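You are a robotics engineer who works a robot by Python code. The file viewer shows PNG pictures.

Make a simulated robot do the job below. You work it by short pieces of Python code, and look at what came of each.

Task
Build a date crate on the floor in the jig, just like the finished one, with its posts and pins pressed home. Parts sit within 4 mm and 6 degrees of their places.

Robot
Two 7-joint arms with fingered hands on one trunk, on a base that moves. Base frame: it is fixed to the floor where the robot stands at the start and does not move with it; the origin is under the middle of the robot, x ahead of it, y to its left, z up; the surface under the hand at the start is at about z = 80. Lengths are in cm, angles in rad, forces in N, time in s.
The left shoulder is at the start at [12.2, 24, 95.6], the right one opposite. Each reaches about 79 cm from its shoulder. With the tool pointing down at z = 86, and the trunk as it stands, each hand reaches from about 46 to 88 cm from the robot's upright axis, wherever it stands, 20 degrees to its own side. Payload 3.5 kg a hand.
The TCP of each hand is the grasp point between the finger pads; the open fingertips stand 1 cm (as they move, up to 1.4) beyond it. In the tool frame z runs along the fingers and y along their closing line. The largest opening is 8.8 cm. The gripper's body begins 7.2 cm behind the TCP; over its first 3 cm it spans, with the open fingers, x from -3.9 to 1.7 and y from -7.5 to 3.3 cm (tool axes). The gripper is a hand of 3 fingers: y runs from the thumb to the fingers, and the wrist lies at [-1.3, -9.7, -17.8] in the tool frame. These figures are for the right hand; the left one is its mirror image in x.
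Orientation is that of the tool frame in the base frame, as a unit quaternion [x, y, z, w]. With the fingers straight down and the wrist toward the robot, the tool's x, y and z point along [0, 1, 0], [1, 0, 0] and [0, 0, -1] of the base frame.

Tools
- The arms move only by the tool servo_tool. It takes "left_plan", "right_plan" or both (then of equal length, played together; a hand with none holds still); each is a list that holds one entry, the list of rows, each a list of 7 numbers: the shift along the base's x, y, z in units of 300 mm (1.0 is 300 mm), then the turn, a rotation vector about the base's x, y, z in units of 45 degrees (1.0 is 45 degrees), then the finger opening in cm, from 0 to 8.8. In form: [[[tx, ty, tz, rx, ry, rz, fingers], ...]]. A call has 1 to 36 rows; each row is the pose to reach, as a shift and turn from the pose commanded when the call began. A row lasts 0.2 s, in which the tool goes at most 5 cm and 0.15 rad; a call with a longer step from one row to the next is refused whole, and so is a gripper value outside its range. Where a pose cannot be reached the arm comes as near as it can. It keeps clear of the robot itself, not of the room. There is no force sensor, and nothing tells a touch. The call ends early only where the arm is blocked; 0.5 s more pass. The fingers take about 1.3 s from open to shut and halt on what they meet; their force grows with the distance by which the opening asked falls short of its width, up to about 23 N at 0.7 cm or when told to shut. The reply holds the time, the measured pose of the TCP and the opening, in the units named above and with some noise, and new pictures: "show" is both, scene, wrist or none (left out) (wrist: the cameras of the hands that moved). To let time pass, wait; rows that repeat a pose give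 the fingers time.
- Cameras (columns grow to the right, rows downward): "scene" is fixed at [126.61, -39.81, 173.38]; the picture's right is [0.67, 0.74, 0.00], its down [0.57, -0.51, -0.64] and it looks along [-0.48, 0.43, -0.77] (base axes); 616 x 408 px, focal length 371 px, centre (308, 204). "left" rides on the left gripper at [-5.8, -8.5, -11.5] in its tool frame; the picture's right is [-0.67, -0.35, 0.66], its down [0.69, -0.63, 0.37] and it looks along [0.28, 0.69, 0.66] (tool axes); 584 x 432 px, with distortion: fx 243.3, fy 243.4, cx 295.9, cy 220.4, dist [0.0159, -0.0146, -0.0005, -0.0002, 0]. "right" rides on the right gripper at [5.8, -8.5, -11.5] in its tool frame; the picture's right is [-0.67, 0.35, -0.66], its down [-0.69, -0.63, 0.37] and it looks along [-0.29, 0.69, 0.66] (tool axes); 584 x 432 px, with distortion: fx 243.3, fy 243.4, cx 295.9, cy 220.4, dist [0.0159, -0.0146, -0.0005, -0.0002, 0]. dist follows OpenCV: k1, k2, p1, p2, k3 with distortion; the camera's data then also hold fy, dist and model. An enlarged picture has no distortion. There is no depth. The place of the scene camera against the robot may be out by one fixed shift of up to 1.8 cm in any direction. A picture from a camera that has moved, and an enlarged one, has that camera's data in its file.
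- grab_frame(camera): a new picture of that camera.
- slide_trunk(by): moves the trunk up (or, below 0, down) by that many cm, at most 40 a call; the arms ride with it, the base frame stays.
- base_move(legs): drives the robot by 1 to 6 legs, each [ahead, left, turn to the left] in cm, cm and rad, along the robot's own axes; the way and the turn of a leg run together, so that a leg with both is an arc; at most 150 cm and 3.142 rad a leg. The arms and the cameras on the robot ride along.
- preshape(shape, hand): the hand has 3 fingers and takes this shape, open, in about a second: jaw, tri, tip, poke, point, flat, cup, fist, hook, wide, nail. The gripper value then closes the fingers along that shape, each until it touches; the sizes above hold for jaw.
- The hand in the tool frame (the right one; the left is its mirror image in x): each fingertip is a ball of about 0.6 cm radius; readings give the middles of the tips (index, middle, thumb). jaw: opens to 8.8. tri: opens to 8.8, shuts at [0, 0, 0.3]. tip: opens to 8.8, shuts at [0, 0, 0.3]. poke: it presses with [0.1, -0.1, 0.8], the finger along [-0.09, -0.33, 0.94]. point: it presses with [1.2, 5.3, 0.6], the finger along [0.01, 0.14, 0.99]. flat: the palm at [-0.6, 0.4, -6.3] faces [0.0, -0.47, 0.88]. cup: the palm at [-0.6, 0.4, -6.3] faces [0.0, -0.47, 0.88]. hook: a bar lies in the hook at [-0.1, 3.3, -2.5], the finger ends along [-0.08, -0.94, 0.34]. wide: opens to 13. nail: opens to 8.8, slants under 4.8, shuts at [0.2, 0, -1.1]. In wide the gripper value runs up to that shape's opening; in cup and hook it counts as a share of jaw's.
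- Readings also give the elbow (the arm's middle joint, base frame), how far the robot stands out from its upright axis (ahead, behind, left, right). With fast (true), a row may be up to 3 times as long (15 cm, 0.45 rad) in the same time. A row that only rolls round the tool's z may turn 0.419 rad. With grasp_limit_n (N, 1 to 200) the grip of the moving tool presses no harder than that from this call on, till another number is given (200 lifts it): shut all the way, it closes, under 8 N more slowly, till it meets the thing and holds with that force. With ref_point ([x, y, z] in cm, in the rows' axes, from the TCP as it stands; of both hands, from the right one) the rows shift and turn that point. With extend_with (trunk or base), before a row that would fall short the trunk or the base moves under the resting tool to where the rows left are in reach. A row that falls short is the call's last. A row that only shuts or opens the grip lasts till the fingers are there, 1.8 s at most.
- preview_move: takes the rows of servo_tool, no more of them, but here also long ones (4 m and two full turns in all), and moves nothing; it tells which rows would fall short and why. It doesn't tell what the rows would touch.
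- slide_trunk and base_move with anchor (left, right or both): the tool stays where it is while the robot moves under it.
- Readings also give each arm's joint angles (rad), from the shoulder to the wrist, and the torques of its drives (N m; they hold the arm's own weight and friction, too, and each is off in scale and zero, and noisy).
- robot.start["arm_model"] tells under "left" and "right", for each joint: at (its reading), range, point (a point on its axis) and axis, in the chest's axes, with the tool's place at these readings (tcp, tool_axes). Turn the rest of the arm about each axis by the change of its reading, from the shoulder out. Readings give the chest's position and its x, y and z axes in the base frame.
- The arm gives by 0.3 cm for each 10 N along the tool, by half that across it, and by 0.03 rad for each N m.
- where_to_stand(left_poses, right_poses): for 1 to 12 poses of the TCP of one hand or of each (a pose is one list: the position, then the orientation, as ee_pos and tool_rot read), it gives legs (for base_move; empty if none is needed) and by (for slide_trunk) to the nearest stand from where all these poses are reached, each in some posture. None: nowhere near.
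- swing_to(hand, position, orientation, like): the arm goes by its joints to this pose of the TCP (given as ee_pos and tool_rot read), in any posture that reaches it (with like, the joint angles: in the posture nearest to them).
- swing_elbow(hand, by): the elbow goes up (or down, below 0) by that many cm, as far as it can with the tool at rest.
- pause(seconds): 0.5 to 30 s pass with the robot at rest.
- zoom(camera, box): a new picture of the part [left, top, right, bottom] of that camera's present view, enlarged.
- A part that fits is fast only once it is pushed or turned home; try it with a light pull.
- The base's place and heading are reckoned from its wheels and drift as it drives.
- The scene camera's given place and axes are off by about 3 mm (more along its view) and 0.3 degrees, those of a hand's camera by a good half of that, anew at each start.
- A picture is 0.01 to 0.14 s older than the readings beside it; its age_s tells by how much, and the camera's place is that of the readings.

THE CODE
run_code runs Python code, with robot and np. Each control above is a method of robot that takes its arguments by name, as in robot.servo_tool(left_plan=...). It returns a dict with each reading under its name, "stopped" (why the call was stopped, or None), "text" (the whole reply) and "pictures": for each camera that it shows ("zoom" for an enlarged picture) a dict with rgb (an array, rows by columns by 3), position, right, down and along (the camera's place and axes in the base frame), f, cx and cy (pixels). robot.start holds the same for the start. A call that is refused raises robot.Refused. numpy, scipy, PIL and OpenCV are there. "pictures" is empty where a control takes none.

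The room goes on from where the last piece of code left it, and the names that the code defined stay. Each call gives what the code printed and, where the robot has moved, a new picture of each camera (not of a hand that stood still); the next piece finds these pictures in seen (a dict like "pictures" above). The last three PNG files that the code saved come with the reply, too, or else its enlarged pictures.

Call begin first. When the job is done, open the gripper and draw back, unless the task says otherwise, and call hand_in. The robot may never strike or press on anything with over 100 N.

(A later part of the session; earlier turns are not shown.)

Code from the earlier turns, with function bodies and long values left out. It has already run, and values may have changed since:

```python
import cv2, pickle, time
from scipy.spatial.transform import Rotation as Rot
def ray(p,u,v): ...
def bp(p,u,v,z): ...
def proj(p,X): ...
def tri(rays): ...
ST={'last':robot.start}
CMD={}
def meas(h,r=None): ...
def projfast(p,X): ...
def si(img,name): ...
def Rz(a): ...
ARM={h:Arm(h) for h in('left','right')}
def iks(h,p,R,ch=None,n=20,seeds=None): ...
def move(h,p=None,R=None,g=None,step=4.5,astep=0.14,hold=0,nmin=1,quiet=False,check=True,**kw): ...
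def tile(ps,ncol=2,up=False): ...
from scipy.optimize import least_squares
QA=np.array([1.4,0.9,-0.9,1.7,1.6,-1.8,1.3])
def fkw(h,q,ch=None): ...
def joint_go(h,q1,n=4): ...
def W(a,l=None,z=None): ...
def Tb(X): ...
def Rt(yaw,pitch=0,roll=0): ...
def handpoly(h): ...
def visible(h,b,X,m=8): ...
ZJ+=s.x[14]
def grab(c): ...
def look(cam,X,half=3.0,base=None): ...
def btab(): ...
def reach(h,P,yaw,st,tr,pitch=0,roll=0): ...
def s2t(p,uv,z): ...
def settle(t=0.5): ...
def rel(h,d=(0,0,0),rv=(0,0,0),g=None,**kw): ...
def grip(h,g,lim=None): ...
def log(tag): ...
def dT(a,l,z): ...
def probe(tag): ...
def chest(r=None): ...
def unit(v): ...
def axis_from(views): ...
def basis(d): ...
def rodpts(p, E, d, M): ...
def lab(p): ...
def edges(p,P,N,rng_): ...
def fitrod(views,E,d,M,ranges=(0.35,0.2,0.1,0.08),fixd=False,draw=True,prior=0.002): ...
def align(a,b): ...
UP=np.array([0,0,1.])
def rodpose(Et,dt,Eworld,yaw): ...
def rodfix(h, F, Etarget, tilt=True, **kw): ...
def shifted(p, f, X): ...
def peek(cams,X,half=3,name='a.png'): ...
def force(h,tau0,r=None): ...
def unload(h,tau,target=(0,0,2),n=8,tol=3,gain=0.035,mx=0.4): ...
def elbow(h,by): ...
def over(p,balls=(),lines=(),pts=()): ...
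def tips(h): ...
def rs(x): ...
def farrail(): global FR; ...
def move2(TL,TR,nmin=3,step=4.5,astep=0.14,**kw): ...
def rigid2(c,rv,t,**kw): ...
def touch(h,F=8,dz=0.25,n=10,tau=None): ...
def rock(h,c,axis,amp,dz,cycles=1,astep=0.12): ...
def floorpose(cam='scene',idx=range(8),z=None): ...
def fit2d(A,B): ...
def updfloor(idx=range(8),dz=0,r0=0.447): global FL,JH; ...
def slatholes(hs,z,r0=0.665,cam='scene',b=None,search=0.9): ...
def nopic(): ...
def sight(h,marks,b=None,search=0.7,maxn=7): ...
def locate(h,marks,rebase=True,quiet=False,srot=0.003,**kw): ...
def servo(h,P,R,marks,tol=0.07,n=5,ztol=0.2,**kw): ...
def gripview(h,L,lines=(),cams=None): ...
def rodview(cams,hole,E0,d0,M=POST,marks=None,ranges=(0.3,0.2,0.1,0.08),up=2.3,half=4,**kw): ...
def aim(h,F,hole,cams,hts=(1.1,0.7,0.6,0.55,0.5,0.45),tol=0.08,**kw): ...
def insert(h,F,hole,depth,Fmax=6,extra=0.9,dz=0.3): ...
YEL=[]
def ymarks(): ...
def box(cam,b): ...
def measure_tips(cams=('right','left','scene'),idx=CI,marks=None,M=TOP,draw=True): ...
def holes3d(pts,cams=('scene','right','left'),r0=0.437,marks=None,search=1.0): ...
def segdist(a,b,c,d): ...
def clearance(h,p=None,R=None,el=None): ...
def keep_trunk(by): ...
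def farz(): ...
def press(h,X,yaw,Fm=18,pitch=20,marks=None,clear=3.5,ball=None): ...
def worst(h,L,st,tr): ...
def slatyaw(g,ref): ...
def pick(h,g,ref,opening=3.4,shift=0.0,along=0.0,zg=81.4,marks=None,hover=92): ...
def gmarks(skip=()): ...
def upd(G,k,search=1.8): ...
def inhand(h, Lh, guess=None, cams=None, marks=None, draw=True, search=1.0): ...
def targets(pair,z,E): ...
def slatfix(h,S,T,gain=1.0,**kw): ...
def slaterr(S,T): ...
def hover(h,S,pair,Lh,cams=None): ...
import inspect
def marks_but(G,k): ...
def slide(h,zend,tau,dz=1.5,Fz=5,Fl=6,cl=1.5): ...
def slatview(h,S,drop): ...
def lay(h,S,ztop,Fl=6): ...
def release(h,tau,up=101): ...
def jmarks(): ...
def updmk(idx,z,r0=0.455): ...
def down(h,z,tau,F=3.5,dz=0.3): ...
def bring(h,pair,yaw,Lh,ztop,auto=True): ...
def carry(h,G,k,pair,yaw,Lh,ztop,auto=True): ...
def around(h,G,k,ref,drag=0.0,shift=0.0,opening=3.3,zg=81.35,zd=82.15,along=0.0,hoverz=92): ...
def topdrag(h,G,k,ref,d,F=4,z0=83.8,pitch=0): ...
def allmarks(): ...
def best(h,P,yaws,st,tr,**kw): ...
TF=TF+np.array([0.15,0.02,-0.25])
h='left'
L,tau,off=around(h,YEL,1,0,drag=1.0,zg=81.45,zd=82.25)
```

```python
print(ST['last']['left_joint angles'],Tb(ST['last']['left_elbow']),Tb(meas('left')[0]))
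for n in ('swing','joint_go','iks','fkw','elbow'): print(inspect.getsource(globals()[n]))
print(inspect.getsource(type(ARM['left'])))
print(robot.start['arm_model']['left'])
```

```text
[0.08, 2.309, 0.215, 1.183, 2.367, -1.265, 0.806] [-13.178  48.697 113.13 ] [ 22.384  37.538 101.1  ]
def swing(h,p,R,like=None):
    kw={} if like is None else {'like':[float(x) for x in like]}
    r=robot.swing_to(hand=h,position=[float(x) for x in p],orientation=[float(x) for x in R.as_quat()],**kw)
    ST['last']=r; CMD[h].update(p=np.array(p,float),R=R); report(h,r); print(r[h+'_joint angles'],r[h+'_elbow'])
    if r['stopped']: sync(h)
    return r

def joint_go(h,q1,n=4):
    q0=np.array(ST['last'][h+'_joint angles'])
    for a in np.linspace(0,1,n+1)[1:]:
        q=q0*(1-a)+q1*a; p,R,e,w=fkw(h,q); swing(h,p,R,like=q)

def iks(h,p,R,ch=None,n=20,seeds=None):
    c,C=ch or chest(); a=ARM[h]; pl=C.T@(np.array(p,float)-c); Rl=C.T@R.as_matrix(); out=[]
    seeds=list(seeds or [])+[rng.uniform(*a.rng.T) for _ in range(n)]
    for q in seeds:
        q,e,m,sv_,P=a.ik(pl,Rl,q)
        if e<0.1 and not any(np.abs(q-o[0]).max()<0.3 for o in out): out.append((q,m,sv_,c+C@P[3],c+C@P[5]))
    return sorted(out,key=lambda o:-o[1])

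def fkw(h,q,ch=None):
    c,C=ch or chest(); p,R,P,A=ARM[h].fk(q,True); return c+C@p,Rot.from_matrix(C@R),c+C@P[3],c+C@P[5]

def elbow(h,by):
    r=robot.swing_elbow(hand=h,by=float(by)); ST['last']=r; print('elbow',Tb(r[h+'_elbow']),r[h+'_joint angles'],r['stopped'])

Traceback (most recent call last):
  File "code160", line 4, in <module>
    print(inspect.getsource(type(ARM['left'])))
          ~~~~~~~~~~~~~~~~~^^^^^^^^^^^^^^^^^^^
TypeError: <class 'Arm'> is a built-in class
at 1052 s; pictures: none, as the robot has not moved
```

```python
print(ARM['left'].rng)
p0,R0=meas(h); q0=np.array(ST['last'][h+'_joint angles'])
def pathdev(h,qa,qb,n=20):
    pa,Ra,_,_=fkw(h,qa); out=[]
    for t in np.linspace(0,1,n+1):
        p,R,e,w=fkw(h,qa*(1-t)+qb*t); out.append(np.r_[Tb(p),np.degrees((R*Ra.inv()).magnitude()),Tb(e)])
    return np.array(out)
for o in iks(h,p0,R0,seeds=[QA,q0],n=15): print(o[0],round(o[1],2),Tb(o[3]))
# follow the self-motion downward in small steps
c,C=chest(); a=ARM[h]
def selfmotion(h,q,p,R,sgn,n=60,st=0.06):
    c,C=chest(); a=ARM[h]; pl=C.T@(p-c); Rl=C.T@R.as_matrix(); out=[]; prev=None
    for k in range(n):
        pp,Rm,P,Ax=a.fk(q,True); J=np.r_[np.cross(Ax,pp-P).T/30,Ax.T]; nv=np.linalg.svd(J)[2][-1]
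        if prev is None:
            e1=fkw(h,q+nv*0.01)[2][2]-fkw(h,q)[2][2]; nv=nv*np.sign(e1)*sgn
        elif nv@prev<0: nv=-nv
        prev=nv; q=q+nv*st
        for _ in range(3):
            pp,Rm,P,Ax=a.fk(q,True); J=np.r_[np.cross(Ax,pp-P).T/30,Ax.T]
            q=q+np.linalg.pinv(J)@np.r_[(pl-pp)/30,Rot.from_matrix(Rl@Rm.T).as_rotvec()]
        out.append(q.copy())
    return out
for q in selfmotion(h,q0,p0,R0,-1,n=90)[::6]: print(q,Tb(fkw(h,q)[2]))
```

```text
[[-1.152  2.967]
 [-0.401  2.566]
 [-2.566  2.566]
 [ 0.035  2.513]
 [-2.862  2.862]
 [-2.862  2.862]
 [-3.002  3.002]]
[ 1.424  1.629 -0.355  1.291  1.861 -1.991  1.15 ] 0.87 [ -8.059  50.065 102.541]
[ 2.1    0.529  1.298  1.324 -0.401 -2.071 -0.052] 0.79 [ -4.291  21.247 103.883]
[-0.242  2.146  0.821  1.154  2.131 -1.492  0.942] 0.42 [-12.499  49.741 110.514]
[ 1.367  1.559 -0.199  1.287 -2.752  2.095  2.889] 0.11 [ -7.192  49.287 101.031]
[ 0.071  2.288  0.26   1.174  2.341 -1.282  0.818] [-14.04   48.074 114.034]
[-0.052  2.2    0.525  1.165  2.218 -1.4    0.895] [-13.184  49.196 112.053]
[-0.231  2.148  0.804  1.154  2.135 -1.488  0.94 ] [-12.532  49.721 110.586]
[-0.434  2.12   1.084  1.145  2.071 -1.553  0.97 ] [-12.042  49.959 109.497]
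[-0.648  2.107  1.362  1.139  2.016 -1.608  0.991] [-11.638  50.063 108.607]
[-0.865  2.104  1.639  1.138  1.965 -1.659  1.009] [-11.264  50.092 107.79 ]
[-1.081  2.112  1.917  1.141  1.913 -1.711  1.026] [-10.874  50.056 106.951]
[-1.291  2.132  2.196  1.149  1.86  -1.772  1.044] [-10.419  49.929 105.98 ]
[-1.486  2.171  2.478  1.159  1.799 -1.85   1.063] [ -9.823  49.614 104.721]
[-1.644  2.242  2.76   1.17   1.722 -1.963  1.085] [ -8.97   48.861 102.949]
[-1.729  2.359  3.027  1.176  1.617 -2.121  1.102] [ -7.802  47.211 100.622]
[-1.728  2.509  3.26   1.176  1.476 -2.298  1.096] [-6.538 44.404 98.323]
[-1.669  2.665  3.465  1.172  1.288 -2.443  1.043] [-5.528 40.766 96.8  ]
[-1.584  2.799  3.641  1.166  1.053 -2.505  0.93 ] [-4.977 37.093 96.344]
[-1.496  2.903  3.789  1.16   0.797 -2.489  0.779] [-4.831 33.964 96.695]
at 1052 s; pictures: none, as the robot has not moved
```

```python
q1=iks(h,p0,R0,seeds=[QA],n=0)[0][0]; print(q1)
D=pathdev(h,q0,q1,10); print(D.round(1))
```

```text
[ 1.424  1.629 -0.355  1.291  1.861 -1.991  1.15 ]
[[ 22.2  37.5 100.7   0.  -14.2  47.7 114.4]
 [ 21.6  40.3 101.6   2.4 -14.8  49.8 113.5]
 [ 21.1  42.6 101.8   4.4 -15.2  51.5 112.3]
 [ 20.7  44.3 101.5   5.9 -15.2  52.8 110.8]
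 [ 20.5  45.2 100.9   6.9 -14.9  53.8 109.2]
 [ 20.5  45.5 100.2   7.3 -14.3  54.3 107.5]
 [ 20.7  45.   99.6   7.1 -13.4  54.3 106. ]
 [ 21.1  43.9  99.3   6.3 -12.2  53.9 104.6]
 [ 21.5  42.2  99.3   4.9 -10.9  53.  103.5]
 [ 22.   40.1  99.9   2.9  -9.5  51.7 102.8]
 [ 22.4  37.5 101.1   0.8  -8.1  50.1 102.5]]
at 1052 s; pictures: none, as the robot has not moved
```

```python
joint_go(h,q1,n=5); CMD[h]['g']=0
print(ST['last'][h+'_grip_width'])
move(h,W(14,28,101),Rt(0),step=3,quiet=True); print(ST['last'][h+'_joint angles'])
S,ok,tau=bring(h,(4,7),0,24.0,ZJ+9.6)
```

```text
left t=1053.3 pos=[ 65.78 -37.86 101.53] err=[-0.092  0.043 -0.233] roterr=[-0.001 -0.001  0.003] grip=1.91 stopped=None
[0.326, 2.166, 0.122, 1.213, 2.257, -1.424, 0.89] [100.13, -49.33, 111.36]
left t=1054.4 pos=[ 66.23 -40.47 101.07] err=[-0.103  0.076 -0.101] roterr=[-0.001  0.001 -0.002] grip=1.91 stopped=None
[0.621, 2.04, -0.021, 1.239, 2.166, -1.564, 0.951] [100.14, -51.97, 108.37]
left t=1055.4 pos=[ 66.02 -40.23  99.91] err=[-0.026  0.095  0.146] roterr=[-0.002  0.002  0.003] grip=1.91 stopped=None
[0.946, 1.89, -0.173, 1.258, 2.053, -1.731, 1.033] [98.44, -51.69, 104.6]
left t=1057.1 pos=[ 65.66 -37.59  99.59] err=[ 0.144 -0.04   0.062] roterr=[-0.002  0.002  0.004] grip=1.91 stopped=None
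[1.171, 1.777, -0.26, 1.279, 1.977, -1.862, 1.096] [96.27, -50.61, 102.64]
left t=1058.2 pos=[ 64.77 -32.73 100.92] err=[-0.052  0.05  -0.064] roterr=[ 0.001 -0.003  0.003] grip=1.91 stopped=None
[1.401, 1.616, -0.34, 1.293, 1.862, -2.012, 1.161] [93.36, -47.42, 101.3]
1.91
[1.515, 1.655, -0.478, 1.735, 2.065, -2.192, 1.702]
width 1.91
{'fore': np.float64(11.8), 'hand': np.float64(12.3), 'cam': np.float64(15.7)} [2.108, 0.918, -1.028, 1.431, 2.063, -2.459, 2.304] [ -2.6    27.725 106.33 ]
obs [(0, 'left'), (1, 'left'), (1, 'right')] res 2.2 tool [ 12.053  -0.394  -0.038 -11.939   0.103  -0.388] table [  7.919  12.264 101.069] [  8.756 -11.72  101.378]
obs [(0, 'left'), (0, 'right'), (1, 'left'), (1, 'right')] res 0.8 tool [ 11.95   -0.336  -0.064 -12.045   0.042  -0.378] table [ 8.517 12.172 99.211] [  9.097 -11.821  99.275]
  err [ 0.04   0.025 -0.044  0.211  0.029  0.02 ]
obs [(0, 'left'), (0, 'right'), (1, 'left'), (1, 'right')] res 1.2 tool [ 12.184  -0.034   0.002 -11.813  -0.001  -0.327] table [ 8.666 12.253 98.666] [  8.598 -11.746  98.567]
  err [ 0.189  0.106  0.111 -0.289  0.103  0.012]
obs [(0, 'left'), (0, 'right'), (1, 'left'), (1, 'right')] res 1.0 tool [ 12.149  -0.139  -0.008 -11.849  -0.13   -0.326] table [ 8.692 12.188 98.601] [  8.623 -11.812  98.521]
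  err [ 0.215  0.04   0.146 -0.264  0.037  0.066]
obs [(0, 'left'), (0, 'right'), (1, 'left')] res 3.0 tool [ 12.095  -0.263  -0.177 -11.904  -0.186  -0.352] table [ 8.408 11.99  98.339] [  8.982 -12.003  98.212]
  err [-0.069 -0.157 -0.016  0.095 -0.154 -0.144]
obs [(0, 'left'), (0, 'right'), (1, 'left')] res 1.8 tool [ 12.052  -0.347  -0.137 -11.946  -0.324  -0.367] table [ 8.391 12.155 98.284] [  8.955 -11.838  98.275]
  err [-0.086  0.008 -0.021  0.068  0.011 -0.03 ]
   97.53 [ 8.999 -0.008 97.64 ] [-0.97   2.528  0.19 ] 1.91 10.0
   97.03 [ 8.966  0.04  96.99 ] [ 0.452 -0.432 -0.108] 1.91 9.5
   96.53 [ 8.919 -0.013 96.5  ] [ 0.67  -1.706  0.452] 1.91 9.3
   96.03 [ 8.878 -0.005 95.92 ] [ 0.119 -2.431 -0.268] 1.89 8.9
   95.53 [ 8.855 -0.117 95.53 ] [ 1.115 -3.549  0.277] 1.89 8.8
   95.03 [ 8.924  0.068 95.01 ] [ 0.22  -2.076  0.088] 1.89 8.3
   94.93 [ 8.958 -0.    94.96 ] [0.639 0.167 0.577] 1.89 8.4
ok True slat top 95.1850845917083
at 1072 s; pictures: scene, left, a.png
```

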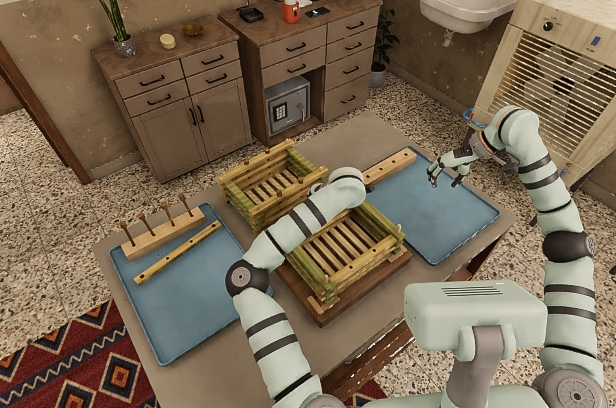

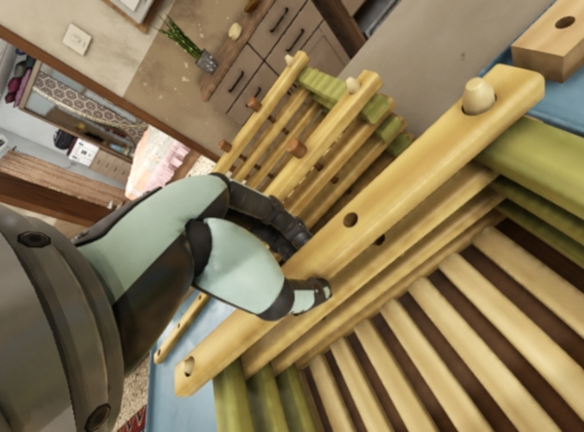

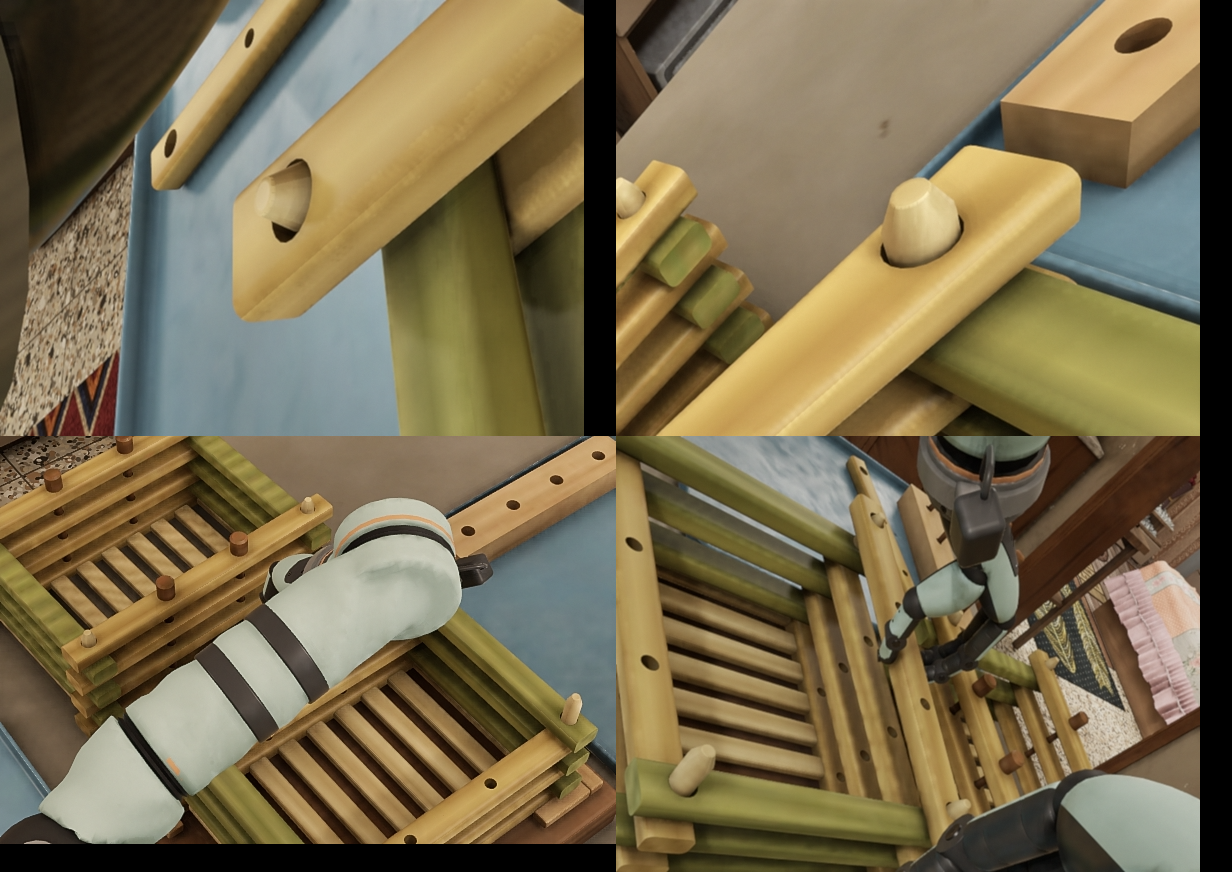

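```python
release(h,tau,101)
move(h,W(16,32,101),Rt(5),step=3.5,quiet=True)
updmk((5,6),ZJ+9.6); upd(YEL,0)
L,tau,off=around(h,YEL,0,0,zg=81.45,zd=82.25); print(ST['last'][h+'_joint angles'])
gripview(h,L); nopic()
```

```text
left grip 3.24 [[-0.61, 2.26, 0.35], [0.68, 2.25, 0.42], [0.02, -2.29, 0.2]]
after release [ 0.471 -0.344  0.138]
mark 5 [-0.048  0.052] 0.465
mark 6 [-0.088  0.049] 0.465
slat 0 [27.253 47.183 81.75  31.084 23.491 81.75 ] [np.float64(1.0), np.float64(0.5)] 23.99937493200504
at drag height 82.25 [-0.408  0.013  0.129] [[-0.61, 2.26, 0.35], [0.69, 2.21, 0.42], [0.02, -2.29, 0.2]]
  touch at 81.45 [-2.473  1.196  3.785]
slat 0 [27.252 47.189 81.75  31.082 23.496 81.75 ] [np.float64(1.0), np.float64(1.0)] 24.000414236674285
yaw 9.2 off(tool) [ 0.017 -0.16  -0.062] F [-1.761  1.44   2.342] elbow [-4.834 48.88  95.36 ] [[-0.7, 2.18, 0.38], [0.75, 2.3, 0.25], [0.02, -2.29, 0.2]]
[1.218, 1.461, -0.639, 1.232, 1.48, -1.443, 1.223]
at 1091 s; pictures: scene, left, a.png
```

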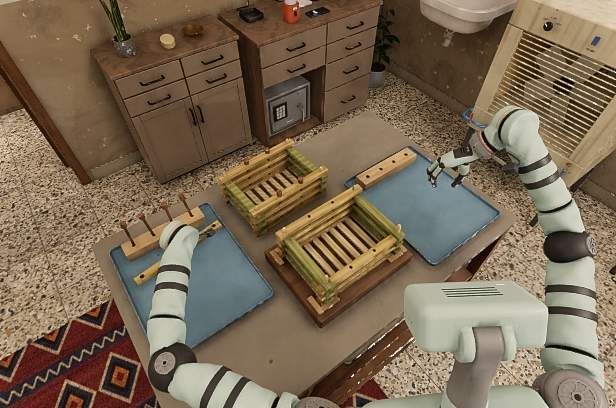

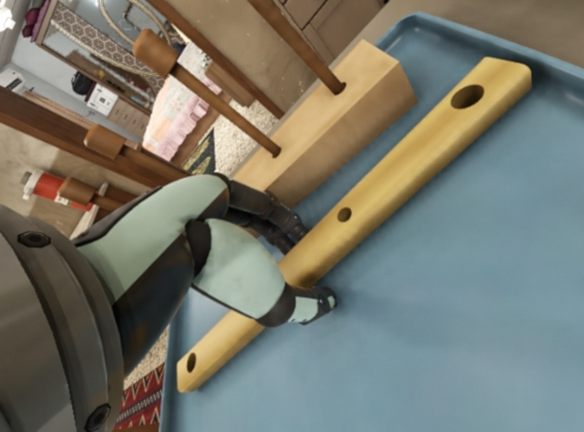

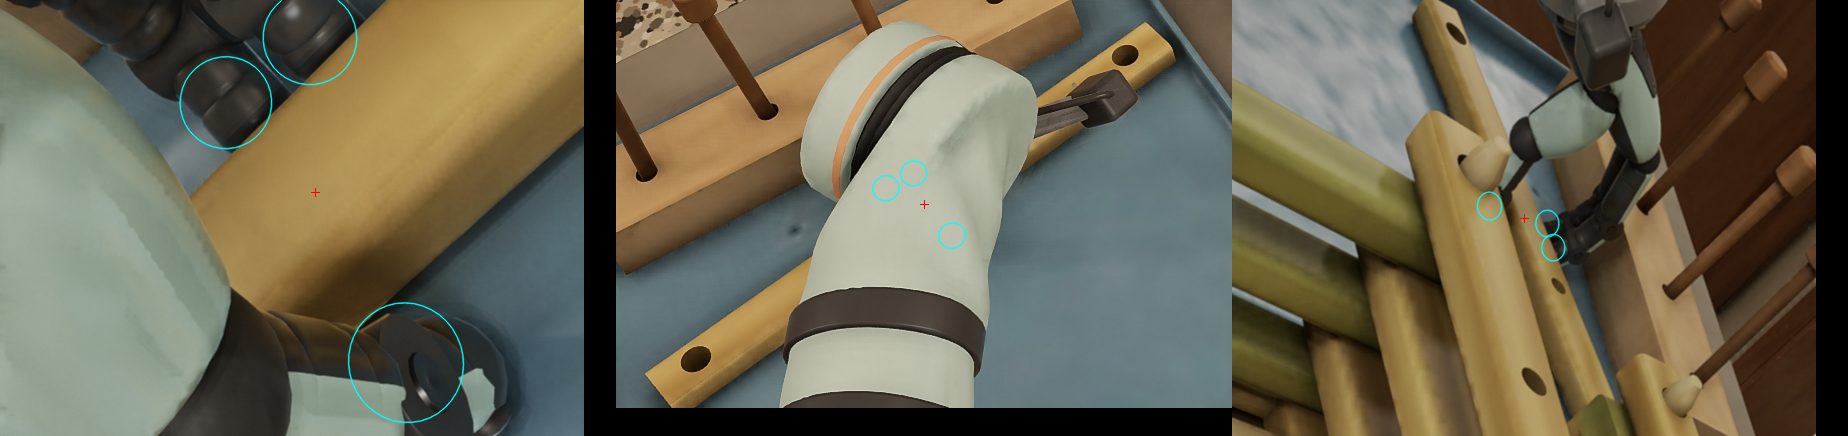

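```python
grip(h,0,10); YEL0last=YEL[0].copy(); YEL[0]=None
rel(h,(0,0,2.5),step=0.7,quiet=True)
move(h,W(23,35,89),Rt(5),step=2,quiet=True); print(ST['last'][h+'_joint angles'])
move(h,W(14,32,101),Rt(0),step=3,quiet=True); print(ST['last'][h+'_joint angles'])
S,ok,tau=bring(h,(0,3),0,24.0,ZJ+9.6)
```

```text
left grip 2.08 [[-0.81, 1.59, 0.45], [0.68, 1.55, 0.39], [0.01, -1.87, 0.33]]
[1.197, 1.691, -0.576, 1.517, 1.71, -1.576, 1.312]
[1.44, 1.806, -0.485, 1.728, 2.066, -2.011, 1.536]
width 1.89
{'fore': np.float64(16.9), 'hand': np.float64(12.6), 'cam': np.float64(15.5)} [2.62, 0.944, -1.525, 1.85, 2.463, -2.227, 2.707] [ -8.28   28.731 116.69 ]
obs [(0, 'left'), (0, 'scene'), (1, 'left'), (1, 'right')] res 2.2 tool [ 12.063  -0.167   0.007 -11.932   0.104  -0.373] table [ -8.758  11.834 100.979] [ -8.205 -12.157 101.354]
obs [(0, 'left'), (0, 'scene'), (1, 'left'), (1, 'right')] res 0.9 tool [ 12.036  -0.341  -0.235 -11.961  -0.12   -0.51 ] table [-8.542 11.76  99.338] [ -8.189 -12.238  99.262]
  err [-0.022 -0.098  0.083 -0.079 -0.098  0.007]
obs [(0, 'left'), (0, 'scene'), (1, 'left'), (1, 'right')] res 1.1 tool [ 12.065  -0.358   0.057 -11.932  -0.164  -0.283] table [-8.489 11.843 98.606] [ -8.081 -12.154  98.585]
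  err [ 0.032 -0.014  0.051  0.03  -0.014  0.03 ]
   97.98 [-7.985 -0.442 97.73 ] [-0.177  2.721  1.917] 1.89 10.4
   97.48 [-8.116 -0.43  97.15 ] [-0.151  0.093  0.521] 1.91 10.0
   96.98 [-8.061 -0.517 96.64 ] [1.147 2.221 1.722] 1.91 9.8
   96.48 [-8.086 -0.428 96.28 ] [0.814 2.466 1.655] 1.86 9.5
   95.98 [-7.934 -0.469 95.76 ] [0.09  2.309 1.748] 1.89 9.2
   95.48 [-8.031 -0.355 95.17 ] [ 0.303 -1.027 -0.233] 1.89 8.8
   95.07 [-7.948 -0.4   94.81 ] [0.447 1.496 1.164] 1.89 8.6
ok True slat top 95.1850845917083
at 1109 s; pictures: scene, left, a.png
```

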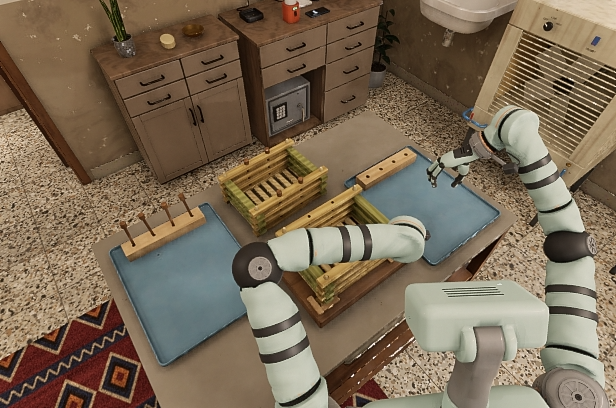

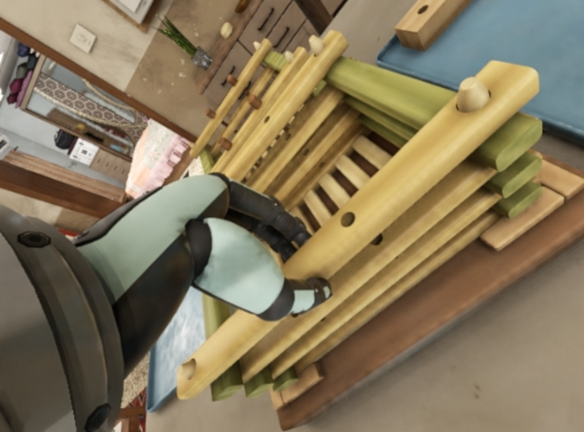

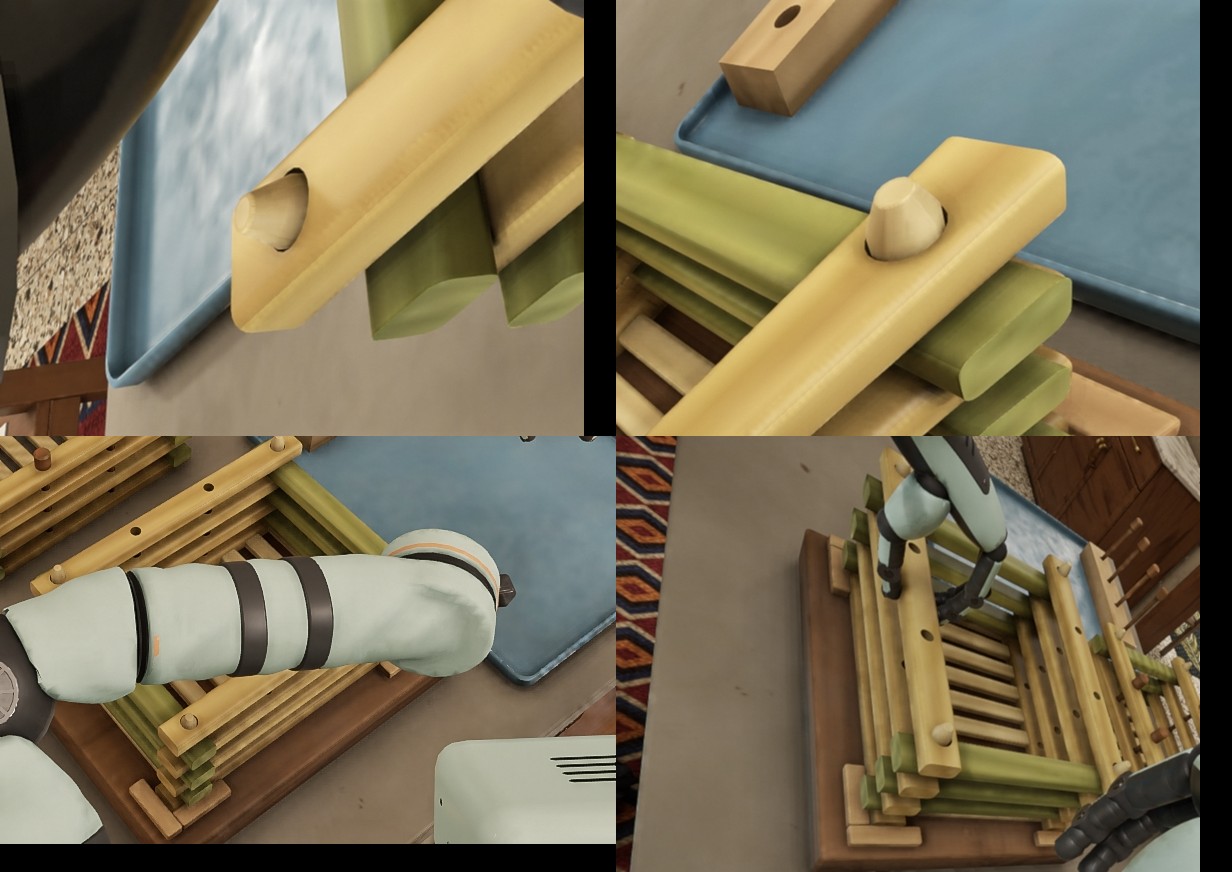

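```python
release(h,tau,102)
move(h,W(10,25,104),Rt(0),step=3.5,quiet=True)
r=robot.preshape(shape='tip',hand=h); ST['last']=r; CMD[h]['g']=8.8
move(h,W(22,40,100),Rt(10,0,-20),g=2.6,step=3,astep=0.1,quiet=True); print(ST['last'][h+'_joint angles'],ST['last'][h+'_fingertips'])
updmk((1,2,5,6),ZJ+9.6); updfloor([1,2,5,6],9.6,0.464)
V=[look('scene',W(0,0,90),17),look('scene',W(37.7,25,88),6),look('left',W(37.7,25,88),6),look('left',W(37.7,31,88),6)]
si(tile(V,2),'a.png'); nopic()
```

```text
left grip 3.26 [[-0.75, 2.29, 0.45], [0.72, 2.26, 0.34], [-0.02, -2.28, 0.19]]
after release [-0.634  0.164  1.235]
[2.049, 1.958, -1.368, 1.41, 2.049, -1.401, 1.176] [[0.03, 1.41, 0.25], [0.83, -0.31, -4.14], [0.01, -1.66, 0.15]]
mark 1 [ 0.057 -0.002] 0.466
mark 2 [-0.003 -0.006] 0.467
mark 5 [-0.046  0.051] 0.465
mark 6 [-0.087  0.048] 0.465
floor [0.163 0.027 1.065] n 4 res 0.083
at 1118 s; pictures: scene, left, a.png
```

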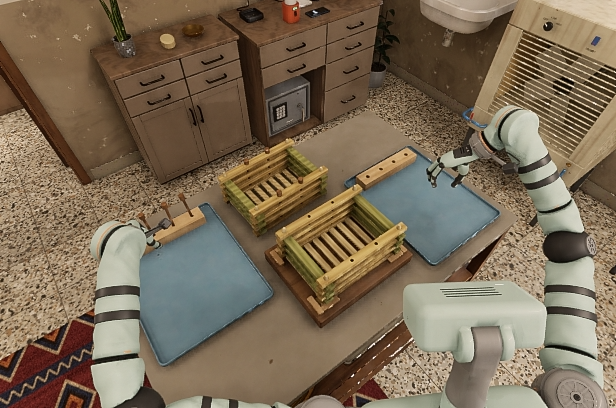

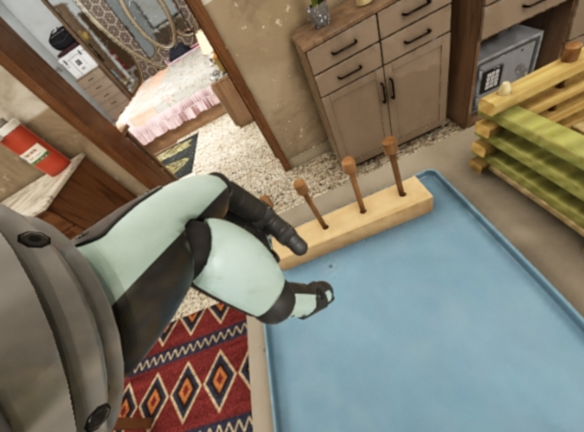

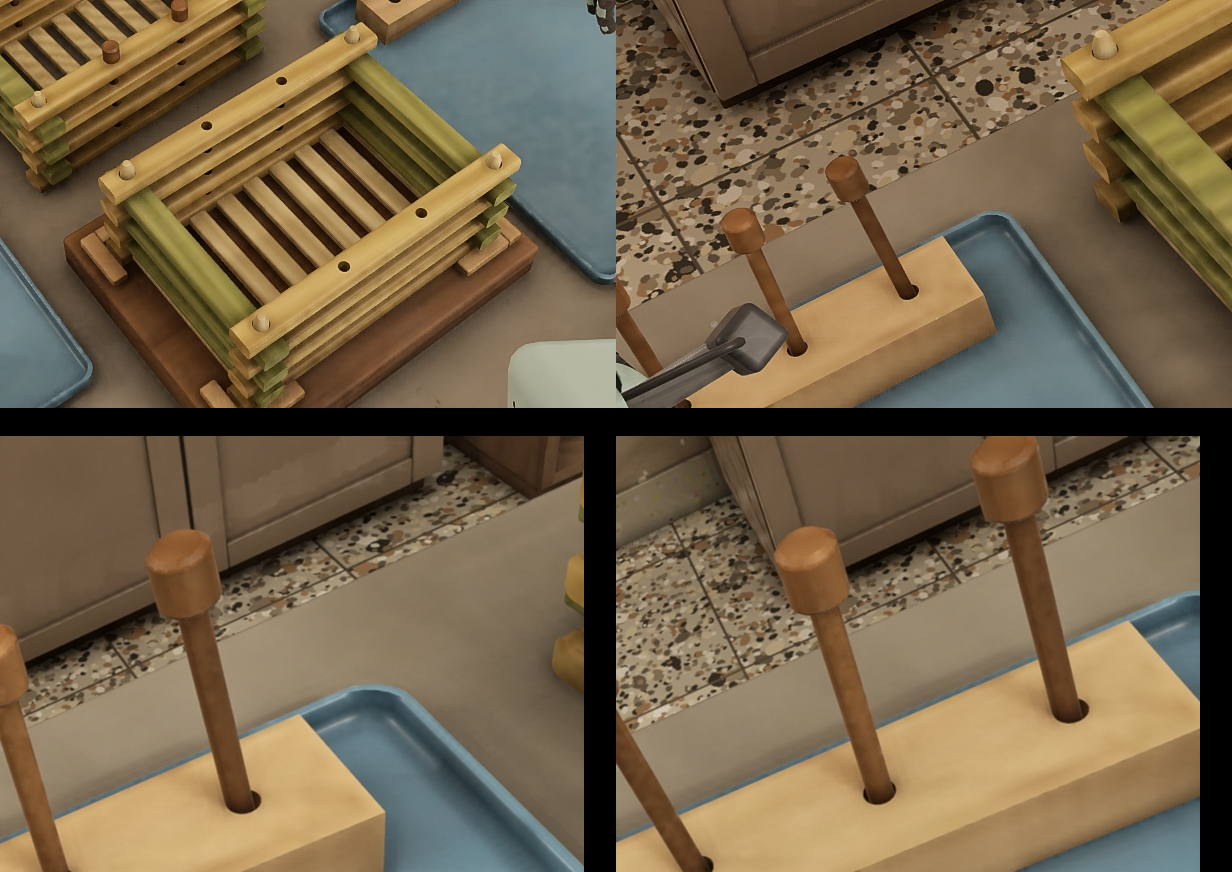

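```python
zs,zl=V[1],V[2]
for nm,(a_,b_) in {'top':((841-616,165),(178,548-436)),'hole':((909-616,292),(243,802-436))}.items():
    P,e=tri([ray(zs,*a_),ray(zl,*b_)]); print(nm,Tb(P),e)
```

```text
top [36.607 28.122 94.025] [0.07651334928060353, 0.07651334928059497]
hole [35.874 27.519 84.928] [0.1485586774012841, 0.14855867740128018]
at 1118 s; pictures: none, as the robot has not moved
```

```python
Xb=bp(zs,995-616,333,80.15); print(Tb(Xb)); P,e=tri([ray(zs,984-616,297),(Xb,UP)]); print(Tb(P),e)
move('right',W(-4,-12,106),Rt(50),step=3,quiet=True); print(ST['last']['right_joint angles'])
Lr=locate('right',allmarks(),rebase=False)
zr=Lr['corr'](look('right',W(37.5,33,89),9)); 
move(h,W(16,40,100),Rt(10,0,-20),step=3,quiet=True)
zs=look('scene',W(37.5,33,88),11)
si(tile([zr,zs],2),'a.png'); nopic()
```

```text
[34.664 24.456 80.15 ]
[34.656 24.419 83.156] [0.03781402708670069, 0.037814027086699196]
[2.178, 0.66, -0.787, 0.984, 2.47, -2.007, 0.23]
right n 4 true [ -3.85  -11.785 105.725] true-meas [-0.023  0.192 -0.075] true-cmd [ 0.15   0.215 -0.275] rot [-0.    -0.001  0.   ] rot-cmd [0.003 0.004 0.006] res 0.005
at 1120 s; pictures: scene, right, left, a.png
```

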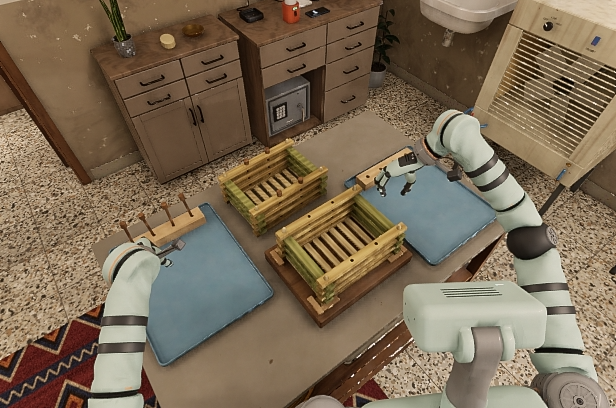

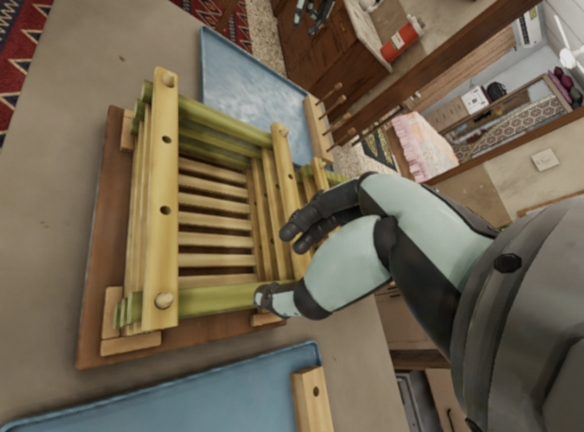

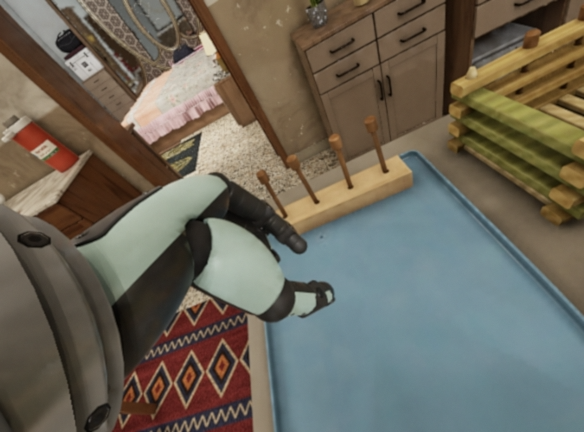

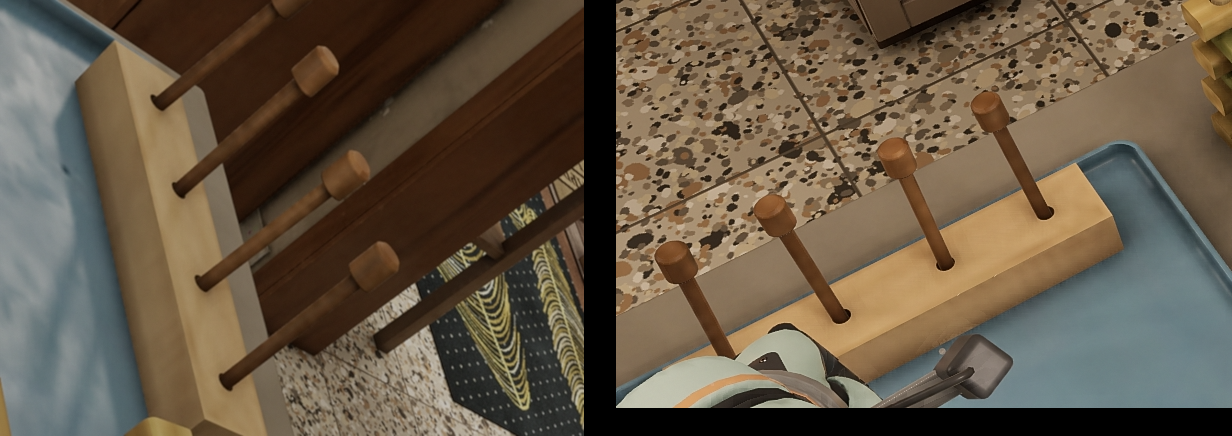

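```python
PT=[];PH=[]
for a_,b_ in zip([(987,103),(893,148),(771,205)],[(391,255),(361,163),(329,58)]):
    P,e=tri([ray(zs,a_[0]-616,a_[1]),ray(zr,*b_)]); print('top',Tb(P),e); PT.append(Tb(P))
PT.append(Tb(bp(zs,671-616,252,PT[-1][2])))
for a_,b_ in zip([(1045,213),(945,264),(841,316)],[(226,382),(203,284),(180,190)]):
    P,e=tri([ray(zs,a_[0]-616,a_[1]),ray(zr,*b_)]); print('hole',Tb(P),e,Tb(bp(zs,a_[0]-616,a_[1],83.3))); PH.append(Tb(bp(zs,a_[0]-616,a_[1],83.3)))
PH.append(PH[2]+(PH[2]-PH[0])/2)
def pinM(rh=0.78,rs=0.38,hh=1.6): return {'cyl':[(0.25,hh-0.1,rh),(hh+1.0,8.3,rs)],'end':[(0,rh-0.12),(0.12,rh),(hh,rh)]}
k=1; E0=W(PT[k]); d0=unit(W(PH[k])-E0)
V=[look('scene',E0+d0*4,5.5),Lr['corr'](look('right',E0+d0*4,5.5))]
for rh in (0.72,0.75,0.78,0.81):
    print(rh,[round(fitrod(V,E0,d0,pinM(rh,rs),ranges=(0.25,0.15,0.1))['med'],4) for rs in (0.34,0.36,0.38,0.40,0.42)])
F=fitrod(V,E0,d0,pinM(),ranges=(0.25,0.15,0.1)); print(Tb(F['E']),Rz(-TF[2]).apply(F['d'])); si(tile(F['ims'],2),'a.png'); nopic()
```

```text
top [37.569 27.951 92.94 ] [0.10265176166449795, 0.10265176166450739]
top [37.49  33.205 92.951] [0.043519200813700254, 0.04351920081369435]
top [37.548 39.675 92.955] [0.015913068136280552, 0.015913068136276857]
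hole [37.084 27.345 83.333] [0.014328841173158153, 0.014328841173157641] [37.095 27.346 83.3  ]
hole [37.152 33.347 83.307] [0.058363412659885094, 0.058363412659891624] [37.084 33.367 83.3  ]
hole [37.133 39.338 83.359] [0.034527792661892695, 0.034527792661884736] [37.14  39.348 83.3  ]
0.72 [np.float64(0.0303), np.float64(0.018), np.float64(0.0049), np.float64(0.0108), np.float64(0.0247)]
0.75 [np.float64(0.0298), np.float64(0.0158), np.float64(0.0051), np.float64(0.0114), np.float64(0.0249)]
0.78 [np.float64(0.0293), np.float64(0.0162), np.float64(0.0048), np.float64(0.0102), np.float64(0.0246)]
0.81 [np.float64(0.0298), np.float64(0.0158), np.float64(0.0052), np.float64(0.0115), np.float64(0.0246)]
[37.599 33.248 92.942] [-0.043  0.005 -0.999]
at 1120 s; pictures: a.png
```

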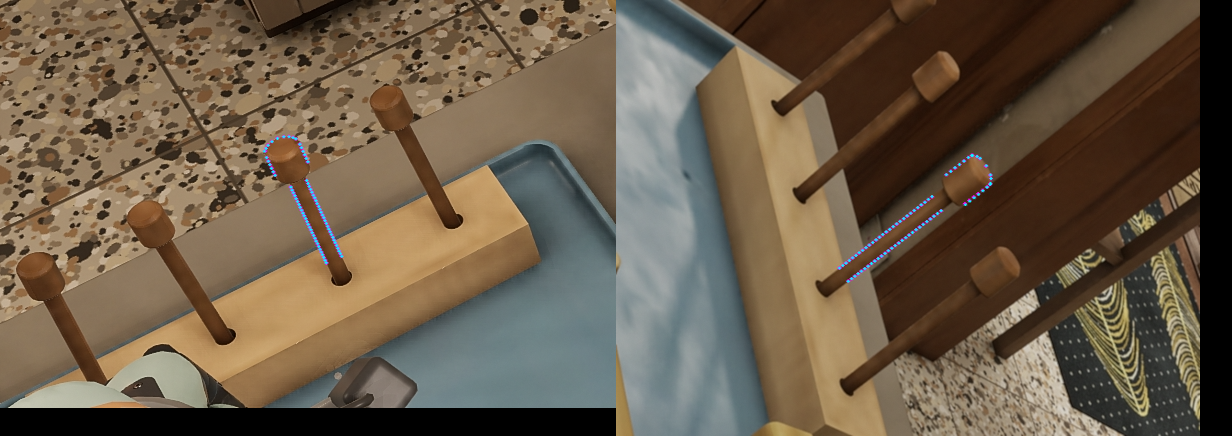

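```python
PIN=pinM(0.76,0.385)
PINS=[dict(E=PT[k],d=unit(PH[k]-PT[k])) for k in range(4)]
def updpins(idx,draw=True):
    Lr=locate('right',allmarks(),rebase=False,quiet=True); ims=[]
    for k in idx:
        E0=W(PINS[k]['E']); d0=Rz(TF[2]).apply(PINS[k]['d'])
        V=[look('scene',E0+d0*4,5.5),Lr['corr'](look('right',E0+d0*4,5.5))]
        F=fitrod(V,E0,d0,PIN,ranges=(0.3,0.15,0.1)); PINS[k]=dict(E=Tb(F['E']),d=Rz(-TF[2]).apply(F['d'])); print(k,PINS[k],round(F['med'],3),F['n']); ims+=[cv2.resize(m,None,fx=.75,fy=.75,interpolation=cv2.INTER_AREA) for m in F['ims']]
    if draw: si(tile(ims,4),'a.png')
move(h,W(10,36,102),Rt(10,0,-30),step=3,quiet=True); print(ST['last'][h+'_joint angles'])
updpins(range(4)); nopic()
st=tuple(btab())
for roll in (-35,-45,-55):
    print(roll,[[round(float(min(reach('left',PINS[k]['E']-[0,0,0.7],yw,st,0,roll=roll)[2],reach('left',PINS[k]['E']-[0,0,0.7],yw,st,0,roll=roll)[0][3]-0.45)),2) for yw in (15,30,45,60)] for k in (3,0)])
for P in [(-8.5,4,107),(-8.5,-4,107),(-8.5,4,98),(8.5,4,107),(8.5,-4,107),(8.5,-4,98)]:
    print(P,[(yw,round(float(reach('left',P,yw,st,0,roll=-45)[2]),2)) for yw in (-60,-45,-30,-15,0,15)])
```

```text
[2.119, 2.272, -1.304, 1.951, 2.101, -1.386, 1.503]
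0 {'E': array([37.638, 28.073, 92.977]), 'd': array([-0.054, -0.066, -0.996])} 0.005 [77, 77]
1 {'E': array([37.588, 33.249, 92.961]), 'd': array([-0.044,  0.005, -0.999])} 0.005 [77, 77]
2 {'E': array([37.675, 39.806, 92.964]), 'd': array([-0.054, -0.038, -0.998])} 0.006 [77, 77]
3 {'E': array([37.725, 44.78 , 92.956]), 'd': array([-0.055,  0.048, -0.997])} 0.006 [77, 77]
-35 [[-0.42, -0.23, 0.21, 0.28], [0.02, 0.3, 0.37, 0.31]]
-45 [[-0.36, 0.06, 0.38, 0.49], [0.15, 0.44, 0.55, 0.54]]
-55 [[-0.3, 0.16, 0.49, 0.62], [0.22, 0.54, 0.67, 0.69]]
(-8.5, 4, 107) [(-60, 0.46), (-45, 0.51), (-30, 0.37), (-15, 0.27), (0, 0.2), (15, 0.0)]
(-8.5, -4, 107) [(-60, 0.63), (-45, 0.66), (-30, 0.53), (-15, 0.44), (0, 0.14), (15, 0.0)]
(-8.5, 4, 98) [(-60, 0.51), (-45, 0.34), (-30, 0.2), (-15, 0.1), (0, 0.02), (15, 0.0)]
(8.5, 4, 107) [(-60, 0.48), (-45, 0.65), (-30, 0.83), (-15, 0.82), (0, 0.71), (15, 0.38)]
(8.5, -4, 107) [(-60, 0.73), (-45, 0.83), (-30, 0.99), (-15, 0.98), (0, 0.73), (15, 0.34)]
(8.5, -4, 98) [(-60, 0.74), (-45, 0.89), (-30, 0.98), (-15, 0.82), (0, 0.73), (15, 0.46)]
at 1121 s; pictures: scene, left, a.png
```

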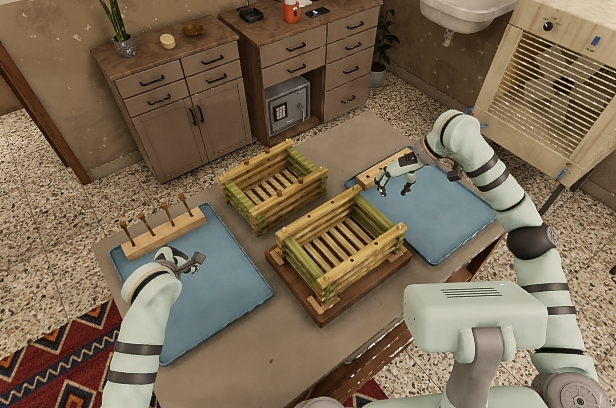

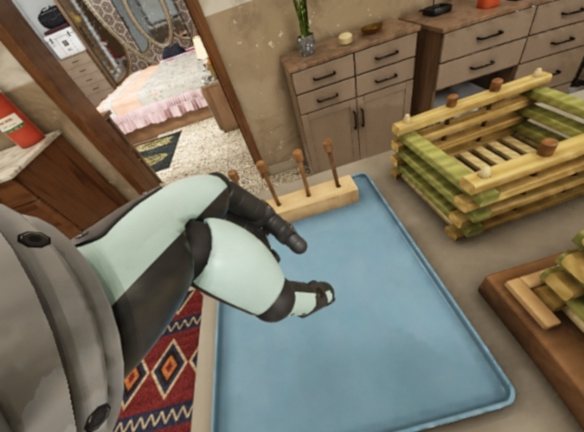

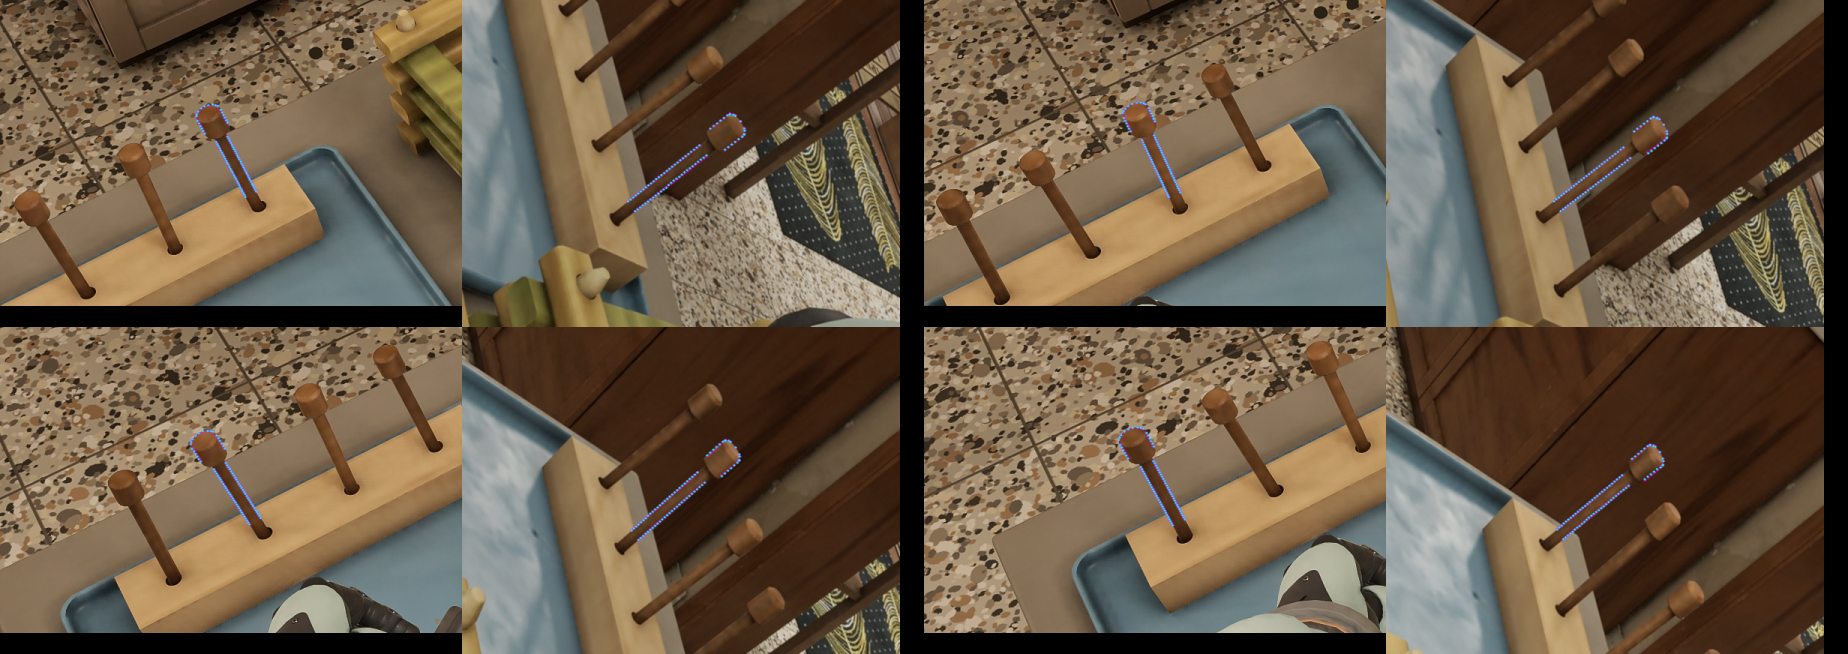

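```python
def locrods(h,rods,marks=(),rebase=True,M=None,draw=False,st=0.25,srot=0.003,ranges=(0.5,0.25,0.12,0.08)):
    # corrects the hand's pose from the outlines of rods whose places are known (table frame), and from holes
    M=M or PIN; b=grab(h); p,R=meas(h); V=[]
    for r_ in rods:
        E=W(r_['E']); d=Rz(TF[2]).apply(r_['d'])
        if (E-b['position'])@b['along']>3 and visible(h,b,E,m=-12): V.append((look(h,E+d*3.5,5.5,b),E,d))
    obs=sight(h,marks,b)[1] if len(marks) else []
    x=np.zeros(6); poly=handpoly(h)
    def cor(z,x):
        Q=Rot.from_rotvec(x[3:]); return dict(z,position=p+x[:3]+Q.apply(np.array(z['position'])-p),right=Q.apply(z['right']),down=Q.apply(z['down']),along=Q.apply(z['along']))
    for rg in ranges:
        data=[]
        for z,E,d in V:
            zc=cor(z,x); P,N,Wt=rodpts(zc,E,d,M); uv,ok=edges(zc,P,N,rg)
            ok&=np.array([cv2.pointPolygonTest(poly,(float(u),float(v)),True)<-2 for u,v in proj(cor(b,x),P)])
            data.append((z,P,N,Wt,np.array([ray(z,*u)[1] for u in uv]),ok,uv))
        def res(x):
            Q=Rot.from_rotvec(x[3:]); o=p+x[:3]+Q.apply(b['position']-p); out=[]
            for z,P,N,Wt,rays,ok,uv in data:
                rr=Q.apply(rays); G=o+rr*((P-o)*rr).sum(1)[:,None]; out.append((((G-P)*N).sum(1)*Wt)[ok]/0.06)
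            for X,d in obs:
                d=Q.apply(d); e=X-o; out.append((e-(e@d)*d)/0.02)
            return np.r_[np.concatenate(out),x[:3]/st,x[3:]/srot]
        s=least_squares(res,x,loss='soft_l1',f_scale=0.6); x=s.x
    pt=p+x[:3]; Rn=Rot.from_rotvec(x[3:])*R
    print(h,'rods',[int(d[5].sum()) for d in data],'holes',len(obs),'true',Tb(pt),'true-meas',Tb(pt)-Tb(p),'true-cmd',Tb(pt)-Tb(CMD[h]['p']),'med',round(np.median(np.abs(s.fun[:-6]))*0.06,3))
    if rebase: CMD[h]['p']=pt; CMD[h]['R']=Rn
    ims=[]
    for z,P,N,Wt,rays,ok,uv in data:
        im=z['rgb'].copy()
        for q in projfast(cor(z,x),P): cv2.circle(im,(int(q[0]*8),int(q[1]*8)),10,(255,0,255),-1,cv2.LINE_AA,3)
        for q in uv[ok]: cv2.circle(im,(int(q[0]*8),int(q[1]*8)),6,(0,255,255),-1,cv2.LINE_AA,3)
        ims.append(im)
    if draw: si(tile(ims,3),'b.png')
    return dict(p=pt,R=Rn,corr=lambda z:cor(z,x))
RP=Rt(50,0,-45); GP=np.array([0,-0.1,0.25])
def pintarget(k,s=0.75): return W(PINS[k]['E']+PINS[k]['d']*s)-RP.apply(GP)
T=pintarget(3)
move(h,W(26,44,101),Rt(35,0,-42),g=3.2,step=3,astep=0.1,quiet=True); print(ST['last'][h+'_joint angles'])
move(h,T+[0,0,4.5],RP,step=2,astep=0.08,quiet=True); print(ST['last'][h+'_joint angles'],ST['last'][h+'_fingertips'],ST['last'][h+'_grip_width'],Tb(ST['last'][h+'_elbow']))
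L=locrods(h,[p_ for p_ in PINS if p_],draw=True); nopic()
```

```text
[1.96, 2.046, -1.403, 1.44, 1.824, -1.04, 1.613]
[1.855, 1.649, -1.45, 0.888, 1.669, -0.892, 1.723] [[-0.04, 2.14, 0.3], [0.81, -0.37, -4.01], [-0.01, -2.16, 0.28]] 3.13 [ -6.698  49.06  103.67 ]
left rods [77, 56, 9] holes 0 true [37.228 45.294 96.486] true-meas [-0.373  0.494 -0.134] true-cmd [-0.385  0.288 -0.399] med 0.008
at 1125 s; pictures: scene, left, b.png
```

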